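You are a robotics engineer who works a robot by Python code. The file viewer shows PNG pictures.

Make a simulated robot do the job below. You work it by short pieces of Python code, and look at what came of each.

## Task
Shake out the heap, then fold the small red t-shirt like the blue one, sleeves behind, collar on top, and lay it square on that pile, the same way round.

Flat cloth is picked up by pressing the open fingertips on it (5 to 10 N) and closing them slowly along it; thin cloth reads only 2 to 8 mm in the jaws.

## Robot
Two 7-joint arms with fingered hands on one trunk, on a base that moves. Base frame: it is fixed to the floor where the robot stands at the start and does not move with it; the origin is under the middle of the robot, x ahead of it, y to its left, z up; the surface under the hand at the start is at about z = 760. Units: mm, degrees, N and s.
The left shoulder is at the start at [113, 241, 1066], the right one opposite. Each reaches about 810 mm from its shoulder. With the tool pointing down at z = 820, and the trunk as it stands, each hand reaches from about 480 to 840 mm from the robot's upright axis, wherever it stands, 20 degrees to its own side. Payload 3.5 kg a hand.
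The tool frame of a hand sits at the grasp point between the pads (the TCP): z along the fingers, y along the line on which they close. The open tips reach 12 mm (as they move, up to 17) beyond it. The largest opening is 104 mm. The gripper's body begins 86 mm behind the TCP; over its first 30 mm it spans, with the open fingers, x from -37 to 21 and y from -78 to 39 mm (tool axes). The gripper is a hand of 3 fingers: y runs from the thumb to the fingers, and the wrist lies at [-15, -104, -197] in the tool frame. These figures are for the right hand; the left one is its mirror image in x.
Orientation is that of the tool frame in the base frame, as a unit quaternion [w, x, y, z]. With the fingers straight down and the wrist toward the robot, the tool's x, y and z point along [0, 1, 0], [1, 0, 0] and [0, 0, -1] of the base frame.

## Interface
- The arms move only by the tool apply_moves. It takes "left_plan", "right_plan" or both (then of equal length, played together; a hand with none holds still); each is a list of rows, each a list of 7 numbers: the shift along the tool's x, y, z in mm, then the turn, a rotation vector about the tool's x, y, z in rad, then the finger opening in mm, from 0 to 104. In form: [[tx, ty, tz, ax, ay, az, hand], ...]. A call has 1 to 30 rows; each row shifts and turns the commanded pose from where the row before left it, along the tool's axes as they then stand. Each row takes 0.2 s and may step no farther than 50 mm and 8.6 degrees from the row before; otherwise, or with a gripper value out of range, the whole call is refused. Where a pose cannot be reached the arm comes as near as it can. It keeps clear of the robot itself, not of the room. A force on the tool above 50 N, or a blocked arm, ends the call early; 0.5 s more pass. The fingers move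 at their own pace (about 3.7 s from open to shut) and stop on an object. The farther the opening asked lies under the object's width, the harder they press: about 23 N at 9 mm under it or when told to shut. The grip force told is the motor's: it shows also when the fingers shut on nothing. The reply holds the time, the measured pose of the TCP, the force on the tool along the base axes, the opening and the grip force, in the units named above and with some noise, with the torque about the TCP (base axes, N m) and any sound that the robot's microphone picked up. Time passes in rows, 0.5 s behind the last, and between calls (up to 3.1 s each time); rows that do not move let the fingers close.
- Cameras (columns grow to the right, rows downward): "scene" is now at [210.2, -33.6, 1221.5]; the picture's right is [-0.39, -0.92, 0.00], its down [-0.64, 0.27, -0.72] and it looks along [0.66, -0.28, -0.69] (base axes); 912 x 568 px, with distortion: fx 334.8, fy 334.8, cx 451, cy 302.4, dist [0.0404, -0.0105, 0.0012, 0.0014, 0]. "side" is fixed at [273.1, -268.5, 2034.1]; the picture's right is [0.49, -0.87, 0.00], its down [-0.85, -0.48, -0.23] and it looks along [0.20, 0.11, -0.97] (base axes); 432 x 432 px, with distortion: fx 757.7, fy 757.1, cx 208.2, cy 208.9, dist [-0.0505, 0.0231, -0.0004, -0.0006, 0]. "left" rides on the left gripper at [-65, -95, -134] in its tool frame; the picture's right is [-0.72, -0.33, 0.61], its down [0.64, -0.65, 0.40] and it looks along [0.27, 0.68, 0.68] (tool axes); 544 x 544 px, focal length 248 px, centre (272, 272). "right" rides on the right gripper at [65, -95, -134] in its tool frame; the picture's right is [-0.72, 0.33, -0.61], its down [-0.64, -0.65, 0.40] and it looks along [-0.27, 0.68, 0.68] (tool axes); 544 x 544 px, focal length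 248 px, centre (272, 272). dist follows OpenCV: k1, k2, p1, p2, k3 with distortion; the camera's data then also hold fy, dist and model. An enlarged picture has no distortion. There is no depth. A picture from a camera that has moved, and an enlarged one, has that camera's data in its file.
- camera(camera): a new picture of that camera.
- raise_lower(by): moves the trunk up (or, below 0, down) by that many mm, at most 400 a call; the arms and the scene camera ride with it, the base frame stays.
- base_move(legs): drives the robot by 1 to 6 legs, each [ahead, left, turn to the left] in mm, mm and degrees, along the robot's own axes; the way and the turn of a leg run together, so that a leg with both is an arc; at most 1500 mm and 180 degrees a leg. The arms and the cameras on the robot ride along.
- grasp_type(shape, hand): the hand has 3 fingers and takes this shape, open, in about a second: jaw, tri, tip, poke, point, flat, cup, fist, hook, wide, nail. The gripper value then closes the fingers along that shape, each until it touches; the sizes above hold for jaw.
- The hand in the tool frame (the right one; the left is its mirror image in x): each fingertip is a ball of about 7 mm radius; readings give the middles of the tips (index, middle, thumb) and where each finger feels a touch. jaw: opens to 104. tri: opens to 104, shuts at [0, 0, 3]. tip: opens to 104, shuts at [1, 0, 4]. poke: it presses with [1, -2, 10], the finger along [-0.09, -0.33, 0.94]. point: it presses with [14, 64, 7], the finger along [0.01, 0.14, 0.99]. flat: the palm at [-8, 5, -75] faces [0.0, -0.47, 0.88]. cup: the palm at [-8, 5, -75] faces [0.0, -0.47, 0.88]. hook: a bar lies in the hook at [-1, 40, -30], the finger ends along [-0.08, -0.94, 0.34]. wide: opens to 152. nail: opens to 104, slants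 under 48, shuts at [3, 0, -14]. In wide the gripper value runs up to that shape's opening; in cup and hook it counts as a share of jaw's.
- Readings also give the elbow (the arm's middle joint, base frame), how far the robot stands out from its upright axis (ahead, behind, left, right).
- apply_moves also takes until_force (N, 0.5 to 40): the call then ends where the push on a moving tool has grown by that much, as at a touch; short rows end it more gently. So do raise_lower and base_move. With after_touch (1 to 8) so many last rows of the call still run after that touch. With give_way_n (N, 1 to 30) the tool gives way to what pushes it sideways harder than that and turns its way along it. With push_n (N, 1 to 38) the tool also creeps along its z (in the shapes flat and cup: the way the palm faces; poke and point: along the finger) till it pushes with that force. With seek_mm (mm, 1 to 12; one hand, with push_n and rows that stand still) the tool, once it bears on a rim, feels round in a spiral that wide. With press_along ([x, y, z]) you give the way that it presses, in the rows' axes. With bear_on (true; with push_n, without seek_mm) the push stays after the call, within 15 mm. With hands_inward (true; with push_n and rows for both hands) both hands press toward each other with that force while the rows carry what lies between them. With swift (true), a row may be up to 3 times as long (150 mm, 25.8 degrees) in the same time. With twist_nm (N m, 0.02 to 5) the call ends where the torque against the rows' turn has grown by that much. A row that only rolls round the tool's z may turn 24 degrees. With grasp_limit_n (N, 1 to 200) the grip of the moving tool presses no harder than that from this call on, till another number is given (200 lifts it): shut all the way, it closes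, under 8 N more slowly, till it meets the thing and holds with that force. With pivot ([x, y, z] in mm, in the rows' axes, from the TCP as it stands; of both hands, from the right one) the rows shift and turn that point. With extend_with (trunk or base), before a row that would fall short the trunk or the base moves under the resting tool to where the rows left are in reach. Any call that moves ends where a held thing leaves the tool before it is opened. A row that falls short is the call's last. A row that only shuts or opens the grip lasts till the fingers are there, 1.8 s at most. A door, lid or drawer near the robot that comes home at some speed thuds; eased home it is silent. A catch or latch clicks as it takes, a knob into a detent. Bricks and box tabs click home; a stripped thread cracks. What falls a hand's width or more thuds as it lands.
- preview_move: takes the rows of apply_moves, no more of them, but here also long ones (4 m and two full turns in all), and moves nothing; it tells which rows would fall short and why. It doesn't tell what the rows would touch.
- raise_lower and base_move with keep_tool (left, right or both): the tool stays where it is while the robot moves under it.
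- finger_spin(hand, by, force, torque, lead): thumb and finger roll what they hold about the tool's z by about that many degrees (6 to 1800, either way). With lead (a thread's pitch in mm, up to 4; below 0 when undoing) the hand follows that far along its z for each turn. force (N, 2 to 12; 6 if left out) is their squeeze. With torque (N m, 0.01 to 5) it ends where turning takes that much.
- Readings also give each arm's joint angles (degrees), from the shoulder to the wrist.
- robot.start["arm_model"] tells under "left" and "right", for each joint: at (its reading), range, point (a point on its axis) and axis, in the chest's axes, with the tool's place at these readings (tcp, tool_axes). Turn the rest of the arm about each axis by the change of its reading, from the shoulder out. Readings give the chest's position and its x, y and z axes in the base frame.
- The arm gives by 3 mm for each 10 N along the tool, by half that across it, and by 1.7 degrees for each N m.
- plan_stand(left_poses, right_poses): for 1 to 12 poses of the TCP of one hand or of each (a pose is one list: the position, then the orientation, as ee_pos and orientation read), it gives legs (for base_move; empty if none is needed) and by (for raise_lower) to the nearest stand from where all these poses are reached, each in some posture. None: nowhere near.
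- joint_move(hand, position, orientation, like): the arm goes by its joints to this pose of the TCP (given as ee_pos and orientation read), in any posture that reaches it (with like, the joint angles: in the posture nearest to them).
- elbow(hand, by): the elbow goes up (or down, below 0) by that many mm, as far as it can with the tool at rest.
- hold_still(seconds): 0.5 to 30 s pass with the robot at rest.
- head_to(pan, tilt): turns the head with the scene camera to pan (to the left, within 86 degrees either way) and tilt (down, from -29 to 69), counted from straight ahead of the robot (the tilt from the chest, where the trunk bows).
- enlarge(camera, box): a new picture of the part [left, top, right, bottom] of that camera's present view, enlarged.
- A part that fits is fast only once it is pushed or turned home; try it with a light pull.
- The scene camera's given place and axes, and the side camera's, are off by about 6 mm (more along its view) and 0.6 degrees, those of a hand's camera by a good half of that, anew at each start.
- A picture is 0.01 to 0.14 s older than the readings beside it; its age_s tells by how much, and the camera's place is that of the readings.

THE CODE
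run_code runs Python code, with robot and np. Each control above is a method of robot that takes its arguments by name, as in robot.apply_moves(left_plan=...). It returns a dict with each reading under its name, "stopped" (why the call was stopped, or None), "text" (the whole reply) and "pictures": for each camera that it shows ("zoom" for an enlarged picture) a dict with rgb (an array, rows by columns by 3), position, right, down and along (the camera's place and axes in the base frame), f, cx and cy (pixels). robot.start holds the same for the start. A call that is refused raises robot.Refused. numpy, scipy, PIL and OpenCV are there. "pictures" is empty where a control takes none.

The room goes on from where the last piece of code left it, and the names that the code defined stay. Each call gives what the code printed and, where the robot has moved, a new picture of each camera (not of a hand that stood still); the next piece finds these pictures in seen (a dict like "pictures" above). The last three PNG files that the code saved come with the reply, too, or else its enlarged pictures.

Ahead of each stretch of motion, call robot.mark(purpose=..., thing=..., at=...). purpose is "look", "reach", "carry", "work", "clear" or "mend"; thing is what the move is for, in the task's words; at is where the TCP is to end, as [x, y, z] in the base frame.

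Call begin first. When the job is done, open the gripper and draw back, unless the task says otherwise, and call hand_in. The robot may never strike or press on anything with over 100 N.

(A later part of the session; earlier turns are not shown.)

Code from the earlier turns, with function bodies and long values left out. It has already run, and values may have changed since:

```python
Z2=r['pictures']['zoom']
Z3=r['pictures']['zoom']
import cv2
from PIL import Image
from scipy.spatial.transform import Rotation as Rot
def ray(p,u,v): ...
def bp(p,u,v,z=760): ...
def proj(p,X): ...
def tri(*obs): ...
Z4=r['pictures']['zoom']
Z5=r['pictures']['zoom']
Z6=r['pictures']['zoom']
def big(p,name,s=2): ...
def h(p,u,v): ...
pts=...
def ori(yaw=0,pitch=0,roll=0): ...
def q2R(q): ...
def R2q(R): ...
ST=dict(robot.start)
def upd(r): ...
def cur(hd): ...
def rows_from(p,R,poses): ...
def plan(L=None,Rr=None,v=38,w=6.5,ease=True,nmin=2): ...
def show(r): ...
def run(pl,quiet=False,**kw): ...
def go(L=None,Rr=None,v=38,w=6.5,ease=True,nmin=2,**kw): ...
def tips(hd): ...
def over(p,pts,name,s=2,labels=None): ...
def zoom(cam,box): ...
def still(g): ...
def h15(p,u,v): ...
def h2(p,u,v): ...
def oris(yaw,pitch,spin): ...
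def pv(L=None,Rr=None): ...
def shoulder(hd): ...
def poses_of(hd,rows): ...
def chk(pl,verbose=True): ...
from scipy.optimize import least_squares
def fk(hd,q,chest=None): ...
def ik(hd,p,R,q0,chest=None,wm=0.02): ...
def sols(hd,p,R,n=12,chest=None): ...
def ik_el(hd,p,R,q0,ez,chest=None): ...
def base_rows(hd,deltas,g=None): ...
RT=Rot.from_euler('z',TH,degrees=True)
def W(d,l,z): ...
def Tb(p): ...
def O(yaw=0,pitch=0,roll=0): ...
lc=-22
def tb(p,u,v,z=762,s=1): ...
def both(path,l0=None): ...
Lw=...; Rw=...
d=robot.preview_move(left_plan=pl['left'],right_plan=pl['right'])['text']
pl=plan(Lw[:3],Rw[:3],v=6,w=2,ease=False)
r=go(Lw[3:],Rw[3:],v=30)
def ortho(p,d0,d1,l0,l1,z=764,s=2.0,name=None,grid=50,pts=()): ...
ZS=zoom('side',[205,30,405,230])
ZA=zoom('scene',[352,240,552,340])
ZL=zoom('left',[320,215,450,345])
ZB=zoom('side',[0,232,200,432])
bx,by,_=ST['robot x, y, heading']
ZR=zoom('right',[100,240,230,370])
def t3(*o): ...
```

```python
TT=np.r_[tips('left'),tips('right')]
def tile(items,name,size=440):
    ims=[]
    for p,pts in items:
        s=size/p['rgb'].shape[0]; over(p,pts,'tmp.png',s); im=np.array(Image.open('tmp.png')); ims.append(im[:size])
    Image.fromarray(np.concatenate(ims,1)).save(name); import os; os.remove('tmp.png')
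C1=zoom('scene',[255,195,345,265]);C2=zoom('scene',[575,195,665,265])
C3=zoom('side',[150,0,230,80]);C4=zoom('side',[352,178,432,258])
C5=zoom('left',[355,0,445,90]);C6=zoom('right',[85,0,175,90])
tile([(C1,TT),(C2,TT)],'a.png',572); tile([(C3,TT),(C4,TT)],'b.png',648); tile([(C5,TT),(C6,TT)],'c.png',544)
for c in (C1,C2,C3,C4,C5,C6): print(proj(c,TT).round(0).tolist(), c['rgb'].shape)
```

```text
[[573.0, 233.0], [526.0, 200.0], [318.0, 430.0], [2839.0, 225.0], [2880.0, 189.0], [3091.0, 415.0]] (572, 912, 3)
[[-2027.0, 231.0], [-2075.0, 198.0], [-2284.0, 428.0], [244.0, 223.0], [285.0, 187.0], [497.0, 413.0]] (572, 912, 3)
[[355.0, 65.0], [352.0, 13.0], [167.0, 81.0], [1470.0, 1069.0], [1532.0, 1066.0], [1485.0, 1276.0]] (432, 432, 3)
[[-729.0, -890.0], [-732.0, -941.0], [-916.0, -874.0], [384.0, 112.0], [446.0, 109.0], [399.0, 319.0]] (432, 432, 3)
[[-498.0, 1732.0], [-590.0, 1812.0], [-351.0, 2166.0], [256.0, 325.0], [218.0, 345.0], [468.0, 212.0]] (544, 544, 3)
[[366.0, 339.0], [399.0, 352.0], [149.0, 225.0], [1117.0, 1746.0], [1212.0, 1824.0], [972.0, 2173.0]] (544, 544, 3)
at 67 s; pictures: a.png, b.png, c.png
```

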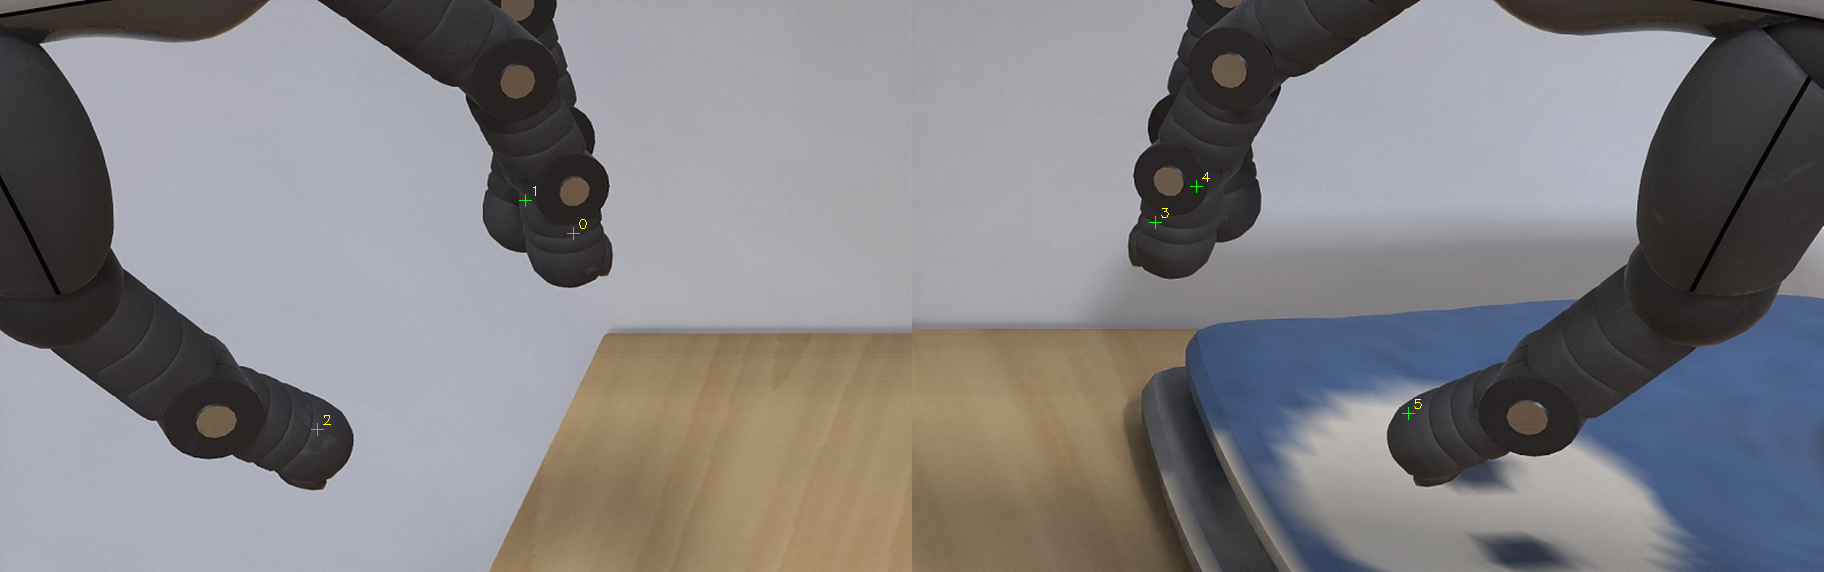

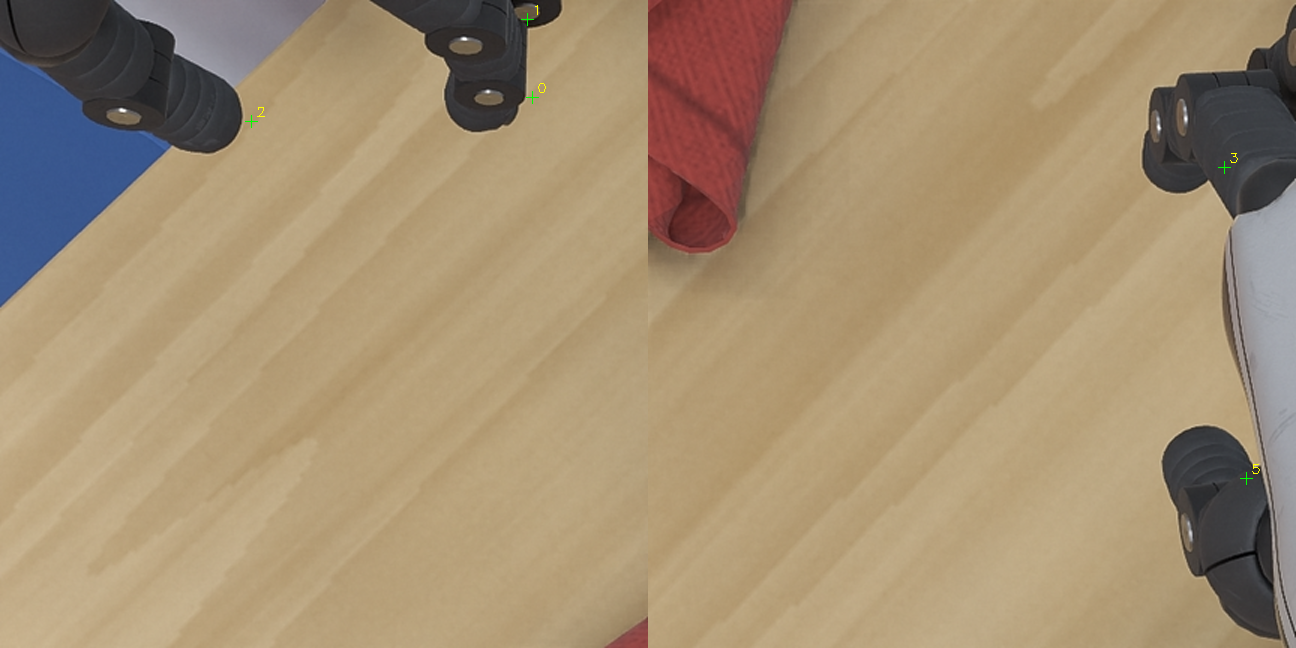

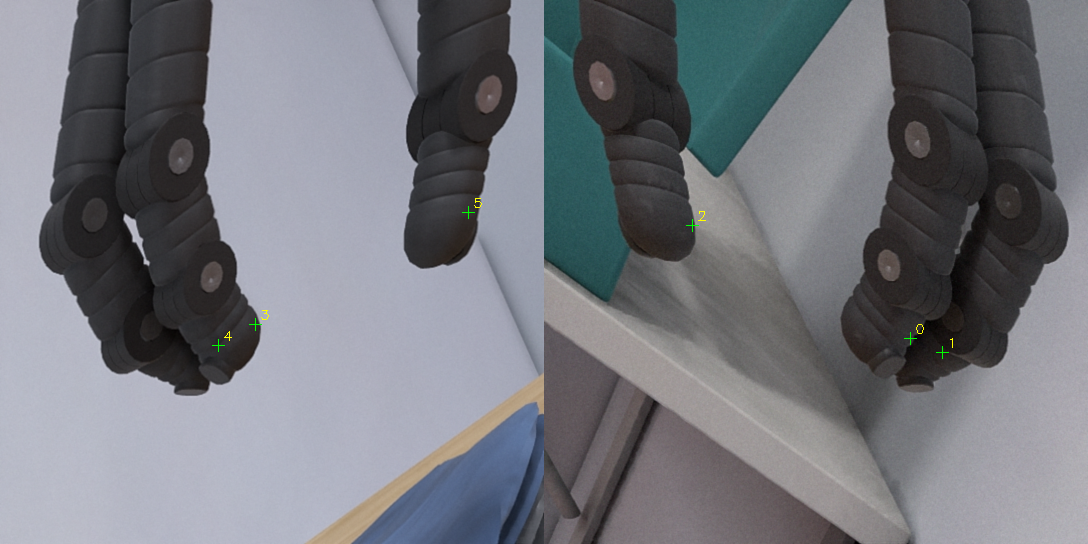

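```python
CAL={k:np.zeros(6) for k in('scene','side','left','right')}
def corr(p,cam,c=None):
    c=CAL[cam] if c is None else c
    B=np.stack([p['right'],p['down'],p['along']],1); B2=B@Rot.from_rotvec(np.radians(c[3:])).as_matrix()
    q=dict(p); q['position']=p['position']+B@c[:3]; q['right'],q['down'],q['along']=B2.T; return q
known=[('scene',C1,569,249,0),('scene',C1,520,214,1),('scene',C1,313,440,2),('scene',C2,263,240,3),('scene',C2,312,204,4),('scene',C2,514,436,5),
('side',C3,477/1.5,99/1.5,0),('side',C3,208/1.5,118/1.5,2),('side',C4,528/1.5,160/1.5,3),('side',C4,550/1.5,461/1.5,5),
('left',C5,228,337,3),('left',C5,188,355,4),('left',C5,440,232,5),('right',C6,330,327,0),('right',C6,371,350,1),('right',C6,113,226,2)]
cn={id(Z2):'scene',id(Z3):'side',id(Z4):'side',id(Z5):'right',id(Z6):'left'}
free=[[(cn[id(p)],p,u,v) for p,u,v in o] for o in pts.values()]
def sidept(ul,vl): return tuple(proj(ZS,W(900-vl/3,200-ul/3,764))[0])
free+=[[('scene',ZA,824/1.5,368/1.5),('left',ZL,475/1.8,30/1.8),('right',ZR,485/1.8,136/1.8),('side',ZS,*sidept(710,259))],
[('scene',ZA,1125/1.5,535/1.5),('right',ZR,184/1.8,450/1.8),('side',ZS,*sidept(949,488))],
[('scene',ZA,1027/1.5,541/1.5),('right',ZR,135/1.8,298/1.8),('side',ZS,*sidept(862,496))],
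[('scene',ZA,290/1.5,628/1.5),('left',ZL,912/1.8,548/1.8),('side',ZS,*sidept(274,585))],
[('scene',ZA,75/1.5,582/1.5),('left',ZL,760/1.8,868/1.8),('side',ZS,*sidept(93,549))]]
names=list(CAL)
def res(x):
    c={k:x[6*i:6*i+6] for i,k in enumerate(names)}; r=[]
    for cam,p,u,v,i in known:
        o,d=ray(corr(p,cam,c[cam]),u,v); r+=list(np.cross(TT[i]-o,d)/1.5)
    for ob in free:
        oo=[(corr(p,cam,c[cam]),u,v) for cam,p,u,v in ob]; X,_=tri(*oo)
        for q,u,v in oo:
            o,d=ray(q,u,v); r+=list(np.cross(X-o,d)/1.2)
    for k in names:
        f=1 if k in('scene','side') else .55
        r+=list(c[k]/(np.array([3.5,3.5,6,.4,.4,.4])*f))
    return np.array(r)
s_=least_squares(res,np.zeros(24)); print(np.sqrt(np.mean(res(np.zeros(24))**2)),np.sqrt(np.mean(s_.fun**2)))
for i,k in enumerate(names): CAL[k]=s_.x[6*i:6*i+6]; print(k,np.round(CAL[k],2).tolist())
for ob in free:
    X,e=tri(*[(corr(p,cam),u,v) for cam,p,u,v in ob]); print(Tb(X),e)
for cam,p,u,v,i in known:
    o,d=ray(corr(p,cam),u,v); print(cam,round(np.linalg.norm(np.cross(TT[i]-o,d)),1),end='; ')
```

```text
2.361063801745456 0.6256845200408662
scene [0.87, -2.26, 6.72, 0.27, -0.12, -0.27]
side [2.37, 0.05, -0.24, -0.06, 0.33, 0.08]
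left [1.71, 0.49, -2.8, 0.05, 0.22, 0.23]
right [2.36, -0.6, 1.5, -0.14, 0.12, 0.42]
[523.9 -37.3 765.1] [0.7, 1.3, 1.5, 1.9]
[554.5 -20.6 769.4] [0.4, 0.9, 0.4, 0.9]
[548.7 -70.9 824.4] [0.3, 1.3, 1.5, 1.0]
[554.4 -51.8 813.3] [0.1, 1.7, 1.2, 0.5]
[600.2 -22.7 784.3] [1.1, 2.0, 1.5, 0.4]
[ 502.  -180.   762.8] [1.3, 2.1, 0.8]
[ 479.6 -162.3  758.7] [1.9, 2.0, 0.2]
[814.6 -46.5 770.3] [1.5, 2.0, 2.5, 2.6]
[ 740.7 -125.2  770.9] [1.5, 1.7, 0.3]
[737.6 -97.2 772.2] [1.1, 1.4, 0.8]
[710.8 100.  766.9] [0.6, 0.3, 0.7]
[720.  157.7 774.5] [0.7, 0.8, 0.2]
scene 0.9; scene 0.5; scene 1.5; scene 1.0; scene 1.7; scene 0.9; side 2.0; side 1.4; side 0.5; side 1.5; left 0.6; left 1.4; left 1.7; right 2.0; right 0.8; right 1.9;
at 67 s; pictures: none, as the robot has not moved
```

```python
def zoom(cam,box): return corr(robot.enlarge(camera=cam,box=[int(b) for b in box])['pictures']['zoom'],cam)
def pic(cam): return corr(robot.camera(camera=cam)['pictures'][cam],cam)
def pvw(pl):
    n=len(next(iter(pl.values())))
    if n>30:
        idx=sorted(set(np.linspace(0,n-1,30).round().astype(int)))
        pl={hd:rows_from(*cur(hd),[(*poses_of(hd,rows)[i],rows[i][6]) for i in idx]) for hd,rows in pl.items()}
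    t=robot.preview_move(**{k+'_plan':x for k,x in pl.items()})['text']
    t=[l for l in t.split('\n') if 'fingertips at' not in l and not l.startswith('at ')]; print(n,'rows',t); return t==['every row is in reach']
robot.mark(purpose='reach',thing='red t-shirt, both cuffs',at=W(740,0,780).tolist())
r=upd(robot.base_move(legs=[[90,7,0]],keep_tool='both')); show(r); print(r['robot x, y, heading'],Tb([*r['robot x, y, heading'][:2],0]))
Lw=[(W(731,125,850),O(-72,0),34),(W(730,112,800),O(-78,-4),34),(W(730,112,778),O(-78,-4),34),(W(750,135,830),O(-76,0),0),(W(820,200,860),O(-74,6),0),(W(880,232,830),O(-70,10),0),(W(855,232,785),O(-72,8),0)]
Rw=[(W(757,-125,850),O(72,0),40),(W(757,-111,800),O(80,-4),40),(W(757,-111,778),O(80,-4),40),(W(770,-135,830),O(76,0),0),(W(825,-195,860),O(74,6),0),(W(880,-224,830),O(70,10),0),(W(855,-224,785),O(72,8),0)]
pvw(plan(Lw,Rw))
```

```text
t 69.8 stopped=None
 left p=[775.2, 36.2, 928.0] F=[0.0, -0.1, -0.4] w=41.5 gf=0.1 J=[152, 61, -148, 112, -50, 14, 152] el=[524.0, 380.0, 1167.0]
 right p=[648.7, -433.0, 929.3] F=[1.0, 0.0, 0.1] w=42.5 gf=0.0 J=[153, 64, -148, 110, -44, 18, 143] el=[250.0, -584.0, 1159.0]
[161.5, -39.9, -15.5] [166.3   3.3   0. ]
17 rows ['right hand would fall short: row 15 (row 15: the arm is stretched; short by 6.0 mm and 0.0 degrees; another posture of the arm reaches the last pose; with extend_with the robot looks for a place from which the rows are in reach)']
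at 70 s; pictures: scene, side
```

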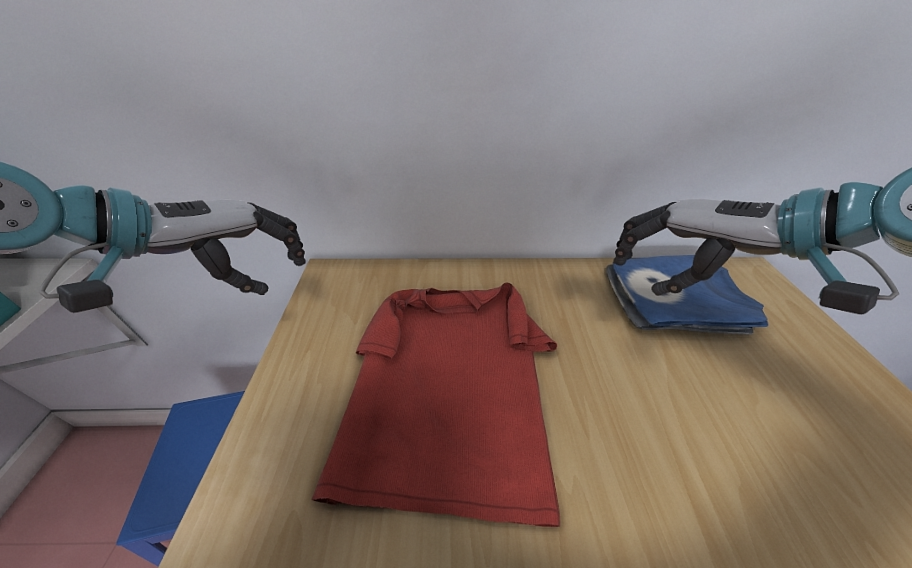

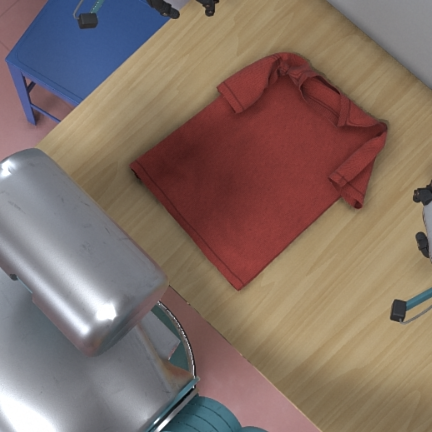

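```python
r=go(Lw[:2],Rw[:2],v=30)
def tipview(hd,name,z=764,box=(200,230,380,410),s=1.6,extra=()):
    Z=zoom(hd,box if hd=='left' else (544-box[2],box[1],544-box[0],box[3])); T=tips(hd); T0=T.copy(); T0[:,2]=z
    over(Z,np.r_[T,T0,np.reshape(extra,(-1,3))],name,s); return Z
ZL=tipview('left','a.png',770); ZR=tipview('right','b.png',770)
ZP=zoom('scene',[595,235,785,345]); big(ZP,'c.png',1.5)
print(Tb(tips('left')),Tb(tips('right')))
```

```text
t 72.0 stopped=None
 left p=[734.7, -80.8, 799.9] F=[-0.7, 0.2, 0.7] w=35.6 gf=0.1 J=[123, 30, -130, 90, -45, 33, 133] el=[625.0, 220.0, 1135.0]
 right p=[702.5, -302.9, 799.8] F=[0.1, 0.5, 0.0] w=39.7 gf=0.0 J=[118, 28, -125, 80, -42, 41, 125] el=[439.0, -489.0, 1113.0]
   ["left joints allow a turn about the tool's z of: [100.0, -20.0]", "right joints allow a turn about the tool's z of: [20.0, -60.0]"]
[[730.   88.  793.9]
 [746.3  90.5 794.1]
 [724.2 136.5 798.9]] [[ 755.4  -83.3  793.5]
 [ 771.7  -86.5  794.2]
 [ 751.7 -137.6  798.7]]
at 72 s; pictures: scene, right, left, side, a.png, b.png, c.png
```

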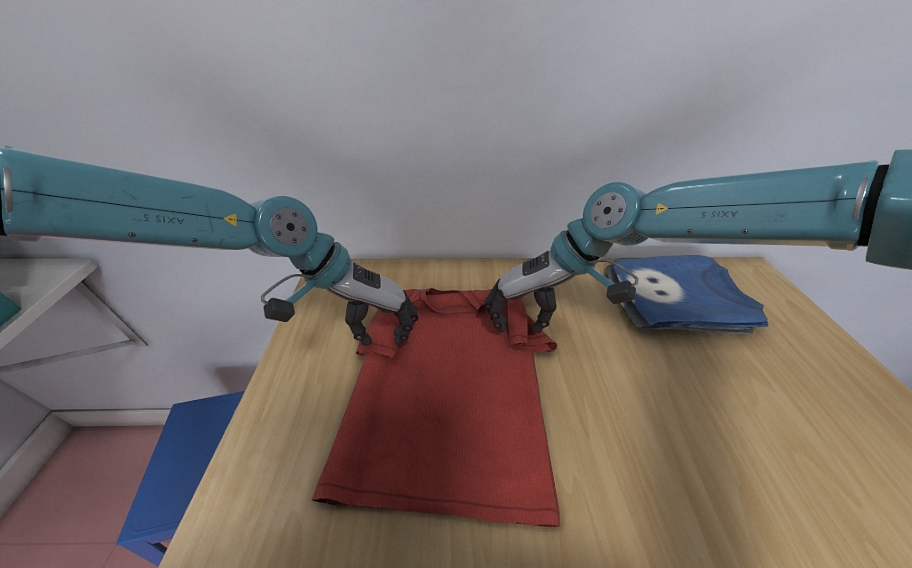

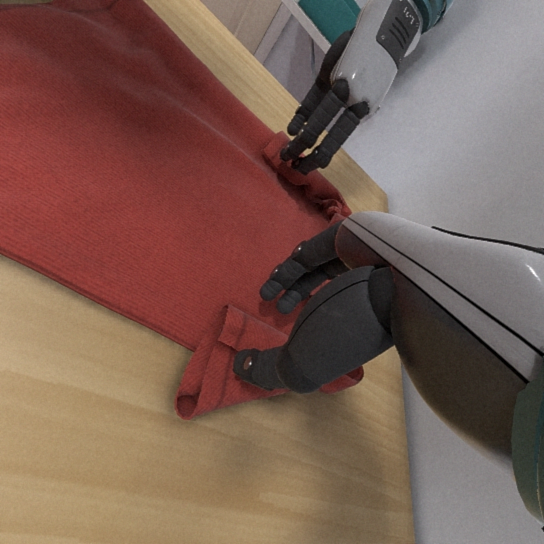

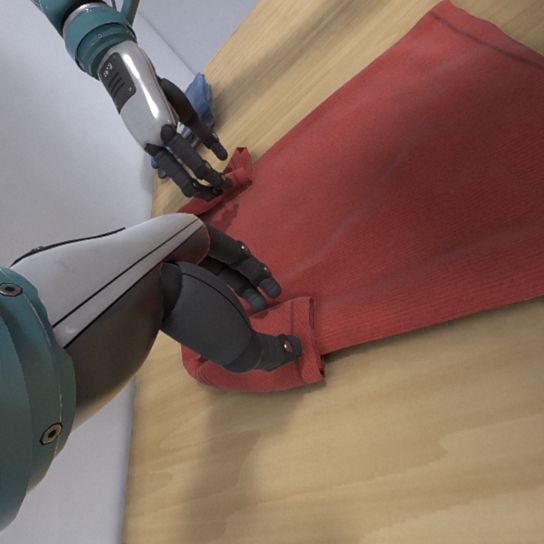

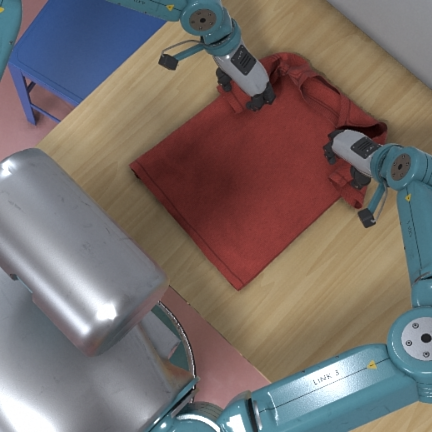

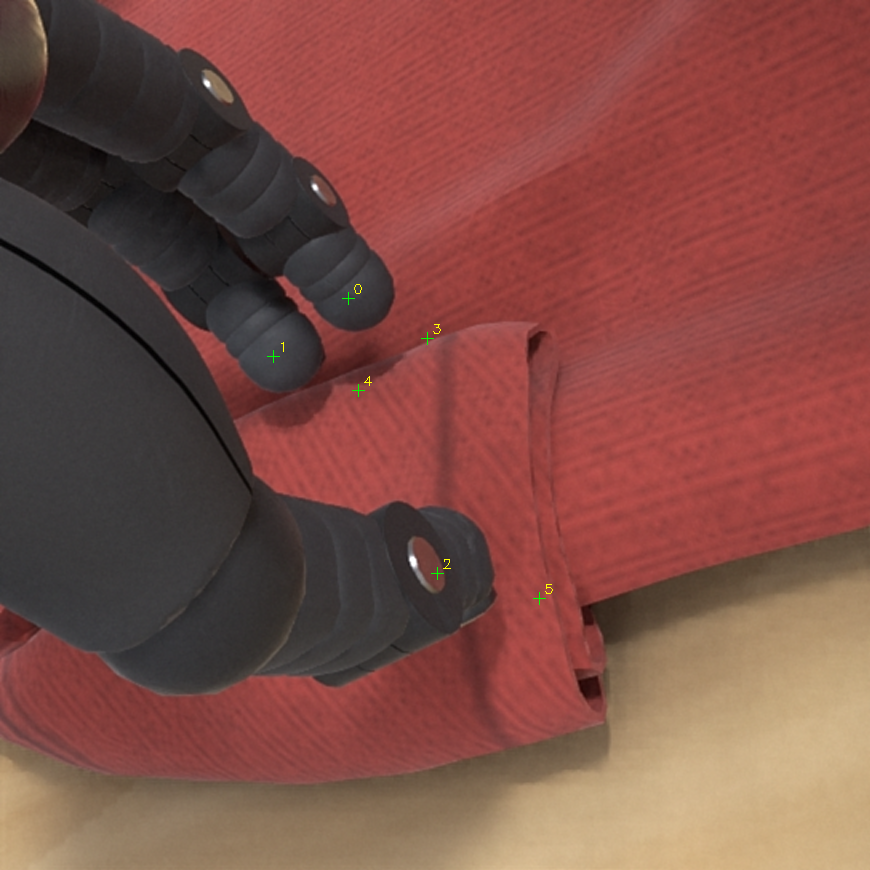

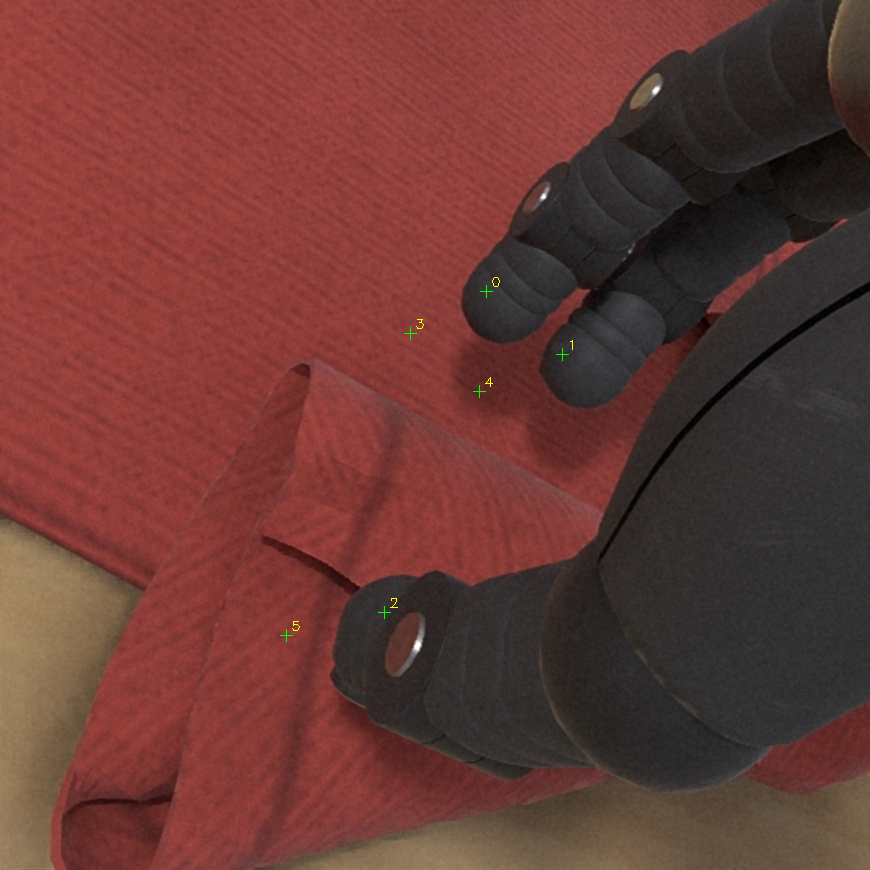

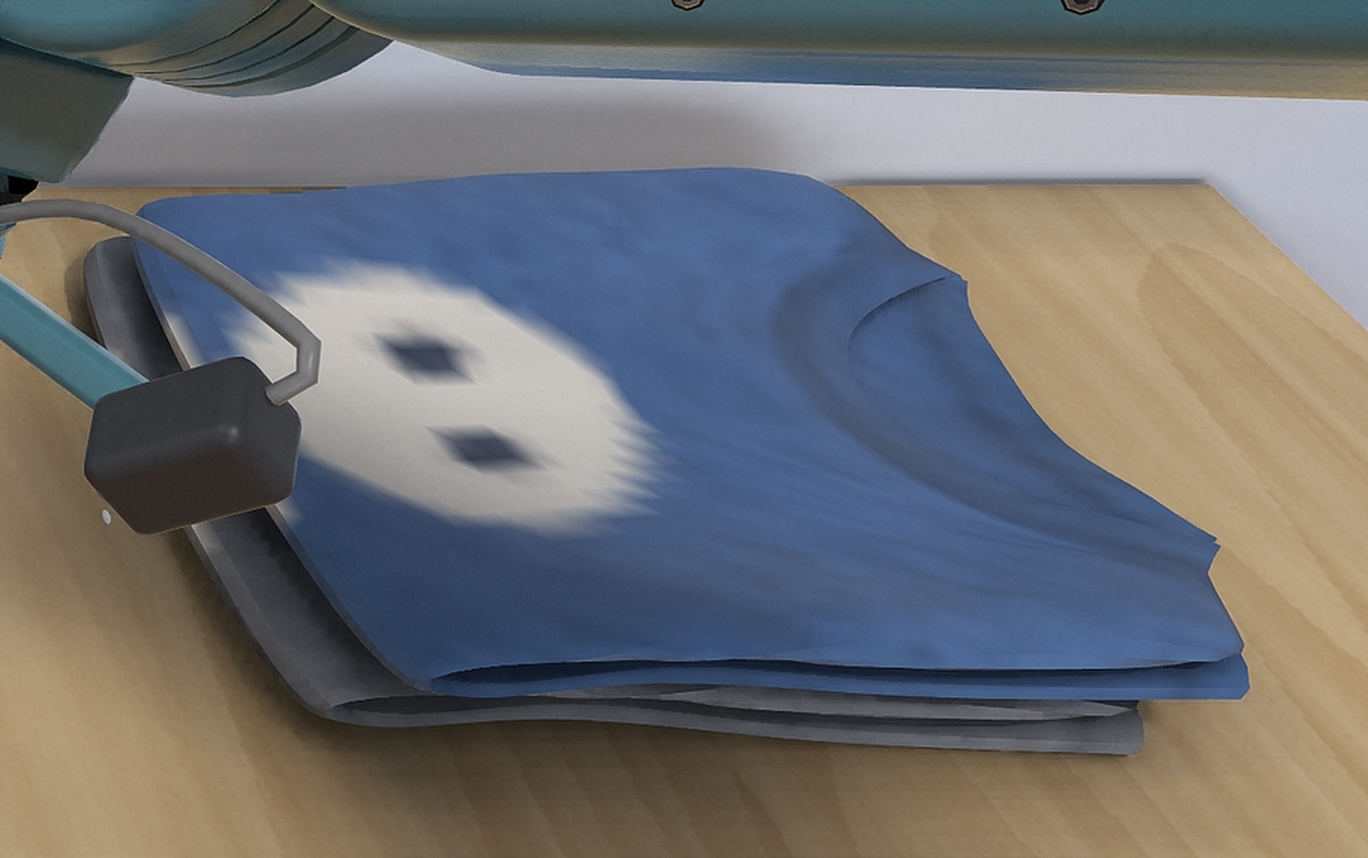

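```python
r=go([(W(736,111,777),O(-78,-4),34)],[(W(759,-111,777),O(80,-4),40)],v=4,ease=False,until_force=3)
print(Tb(tips('left')),Tb(tips('right')))
ZL=tipview('left','a.png',770); ZR=tipview('right','b.png',770)
```

```text
t 73.6 stopped=None
 left p=[739.2, -83.3, 777.7] F=[-0.2, -0.1, 1.6] w=35.6 gf=0.1 J=[119, 28, -130, 87, -45, 33, 130] el=[630.0, 214.0, 1118.0]
 right p=[703.8, -303.5, 776.7] F=[0.1, 0.5, 0.2] w=39.7 gf=0.1 J=[115, 28, -125, 78, -43, 40, 123] el=[444.0, -486.0, 1099.0]
   ["left joints allow a turn about the tool's z of: [80.0, -20.0]", "right joints allow a turn about the tool's z of: [20.0, -50.0]"]
[[734.7  86.8 771.7]
 [751.1  89.8 772.3]
 [729.4 135.4 776.7]] [[ 756.6  -83.6  770.3]
 [ 772.9  -86.7  770.9]
 [ 753.3 -137.9  775.8]]
at 74 s; pictures: scene, right, left, side, a.png, b.png
```

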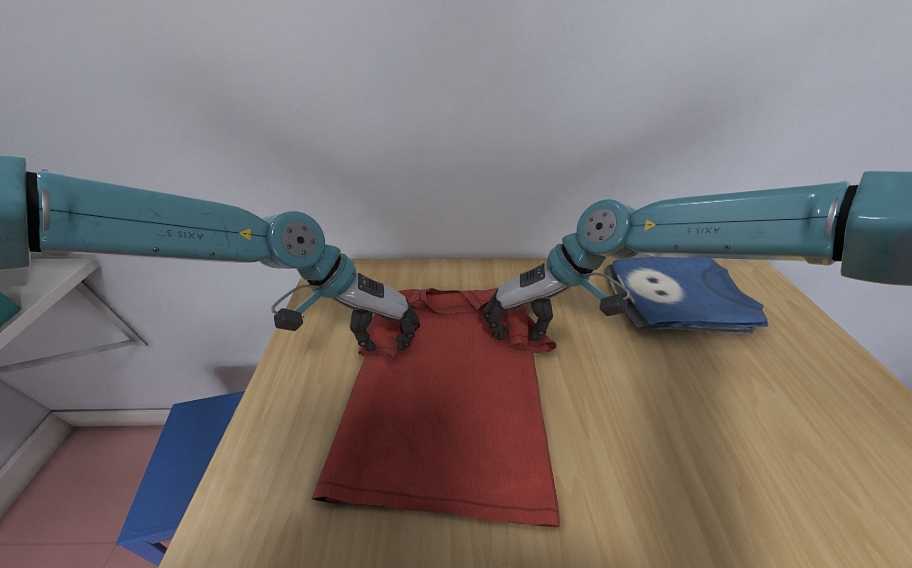

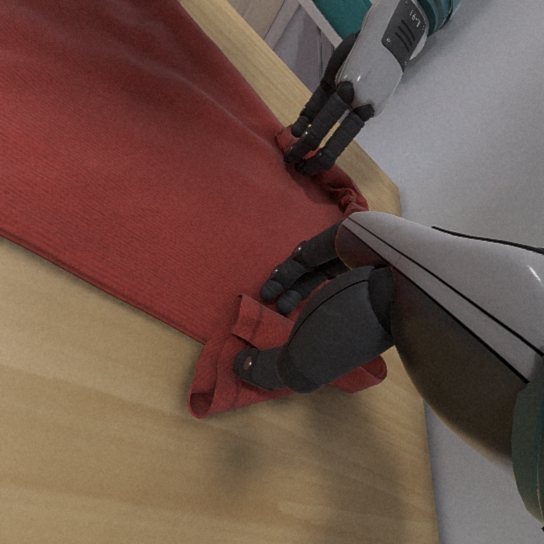

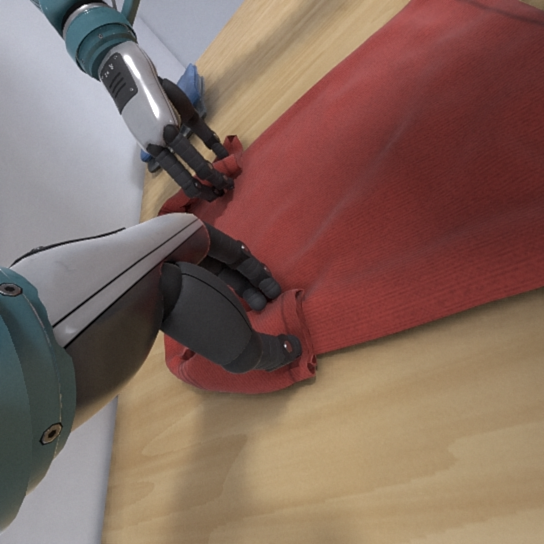

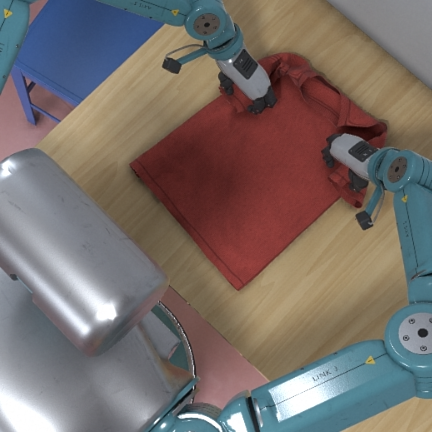

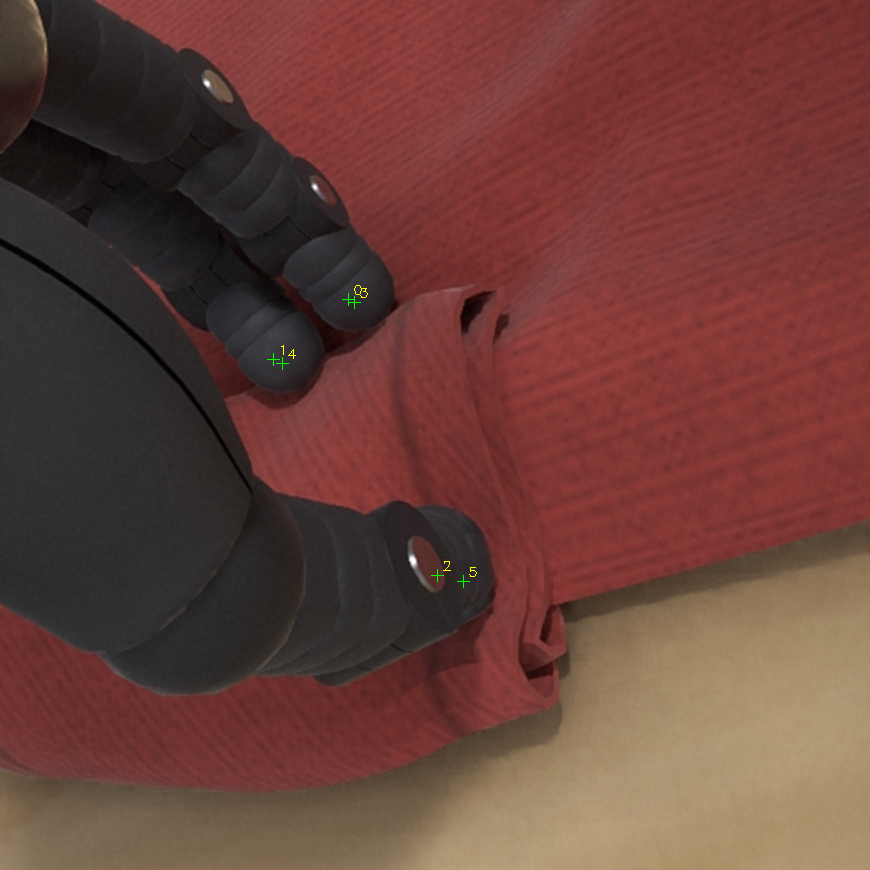

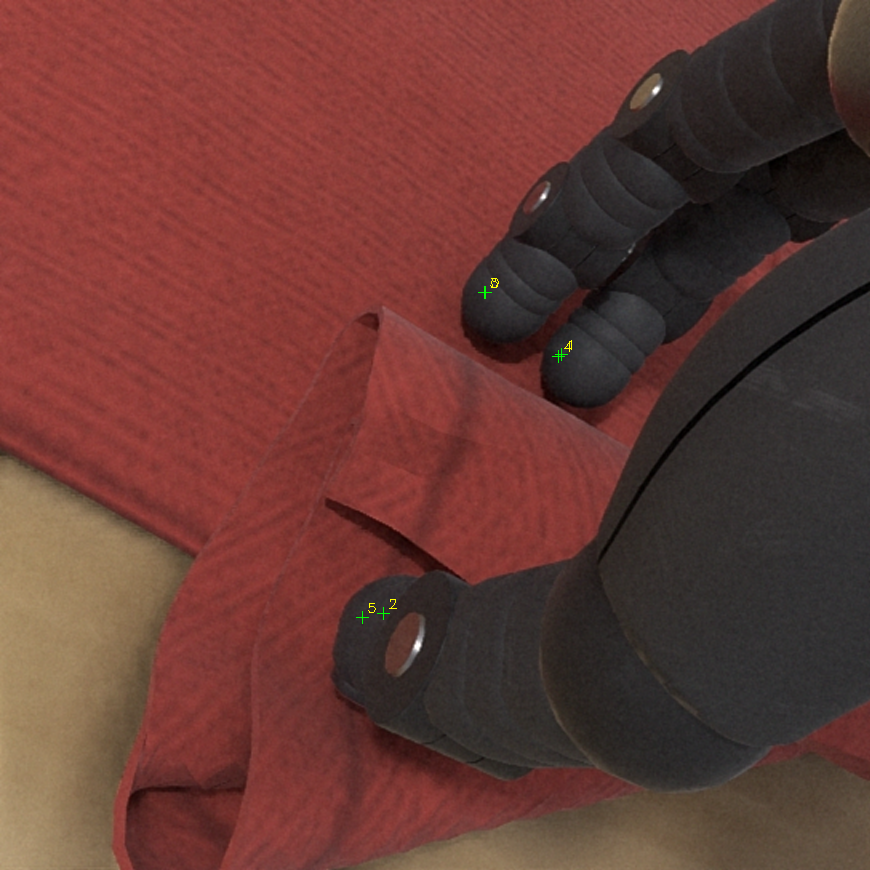

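```python
gs=(29,24,19,14,9,4,0,0,0)
r=run({'left':[still(g) for g in gs],'right':[still(g) for g in (34,28,22,16,10,4,0,0,0)]})
ZL=tipview('left','a.png',770); ZR=tipview('right','b.png',770)
```

```text
t 76.2 stopped=None
 left p=[739.1, -83.2, 777.7] F=[0.3, -0.3, 2.0] w=9.3 gf=23.3 J=[119, 28, -130, 87, -45, 33, 130] el=[630.0, 214.0, 1118.0]
 right p=[703.9, -303.4, 777.1] F=[0.2, 0.5, 0.2] w=8.1 gf=23.2 J=[115, 28, -125, 78, -43, 40, 123] el=[444.0, -486.0, 1099.0]
   ["left joints allow a turn about the tool's z of: [80.0, -20.0]", "right joints allow a turn about the tool's z of: [20.0, -50.0]"]
at 76 s; pictures: scene, right, left, side, a.png, b.png
```

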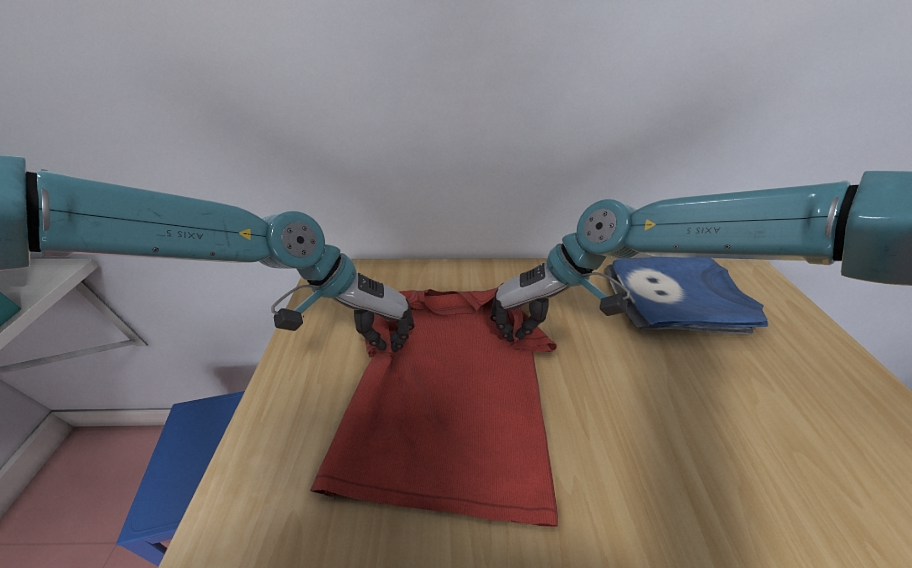

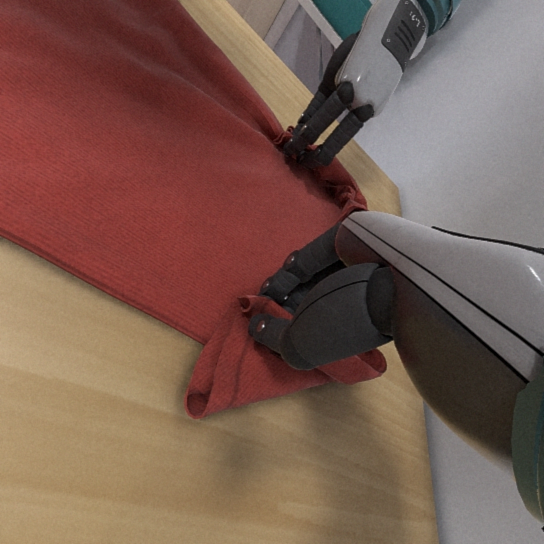

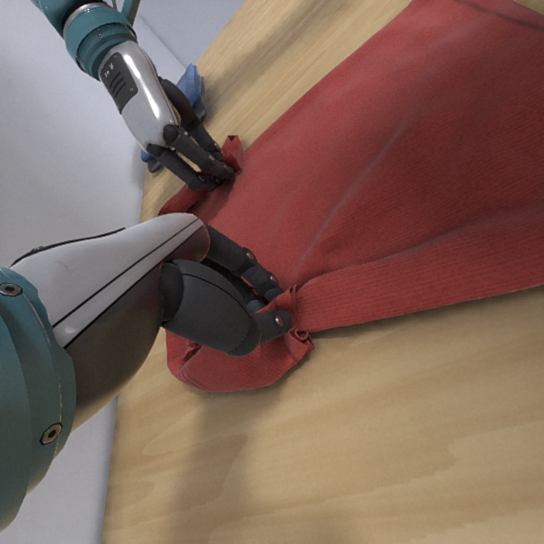

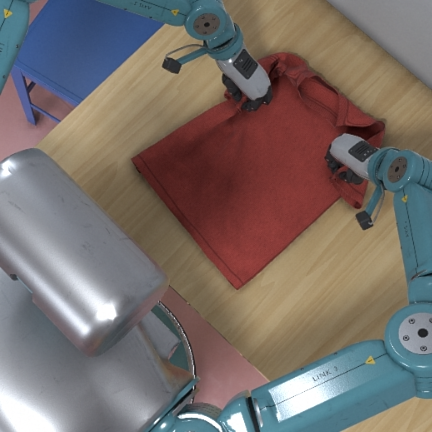

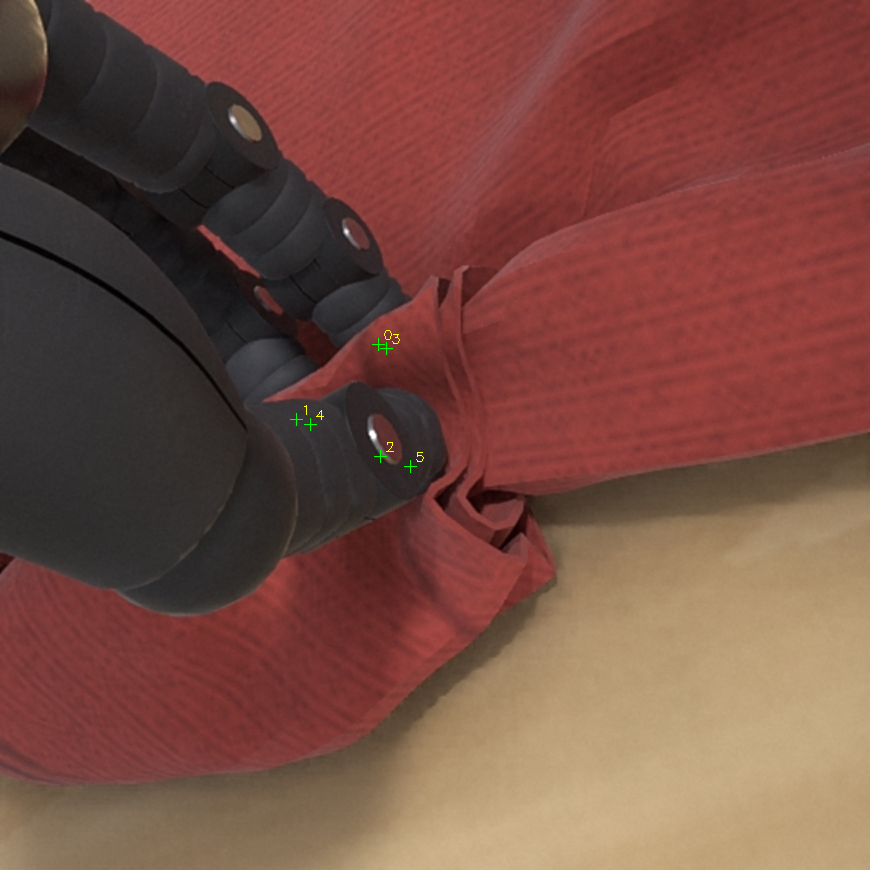

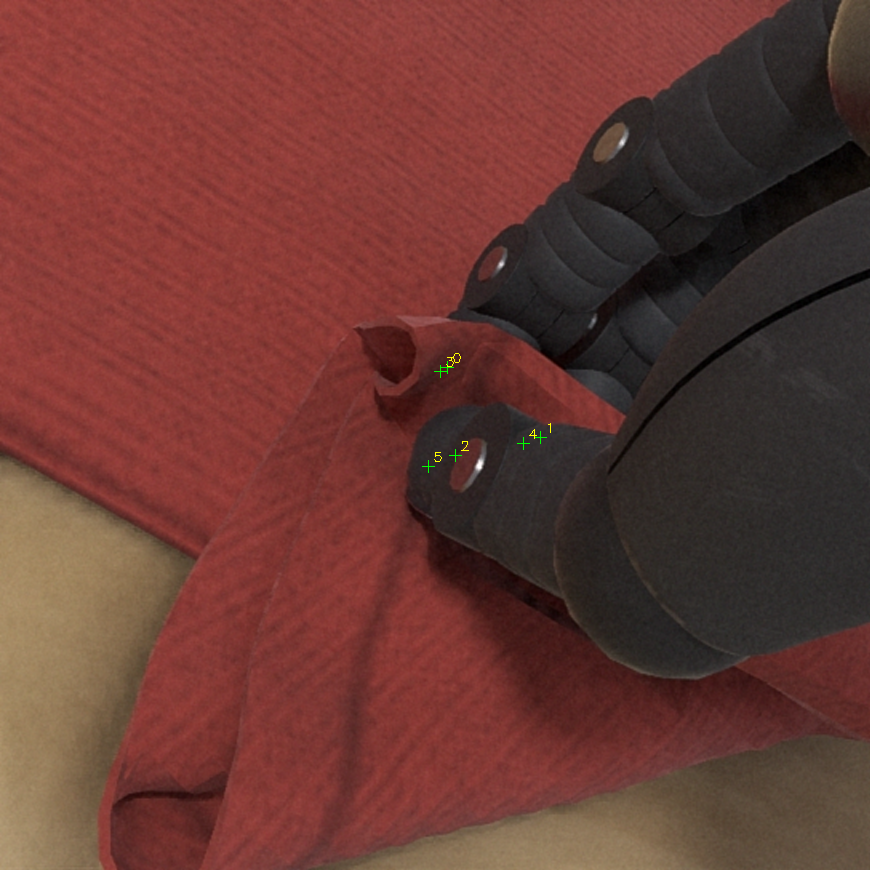

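```python
robot.mark(purpose='work',thing='red t-shirt: spread the sleeves',at=W(855,0,785).tolist())
r=go([(W(740,124,815),O(-77,-2),0)],[(W(764,-124,815),O(79,-2),0)],v=14)
ZL=zoom('left',[200,230,400,430]); big(ZL,'a.png',1.6)
ZA=zoom('scene',[335,300,445,400]); big(ZA,'b.png',1.3)
```

```text
t 78.0 stopped=None
 left p=[747.1, -71.6, 813.7] F=[-0.4, -0.8, -0.7] w=8.4 gf=23.7 J=[122, 33, -128, 88, -43, 36, 130] el=[623.0, 236.0, 1130.0]
 right p=[706.2, -318.1, 814.7] F=[0.1, 0.3, -0.5] w=2.8 gf=23.2 J=[118, 31, -123, 78, -41, 44, 123] el=[431.0, -498.0, 1114.0]
   ["left joints allow a turn about the tool's z of: [90.0, -20.0]", "right joints allow a turn about the tool's z of: [30.0, -60.0]"]
at 78 s; pictures: scene, right, left, side, a.png, b.png
```

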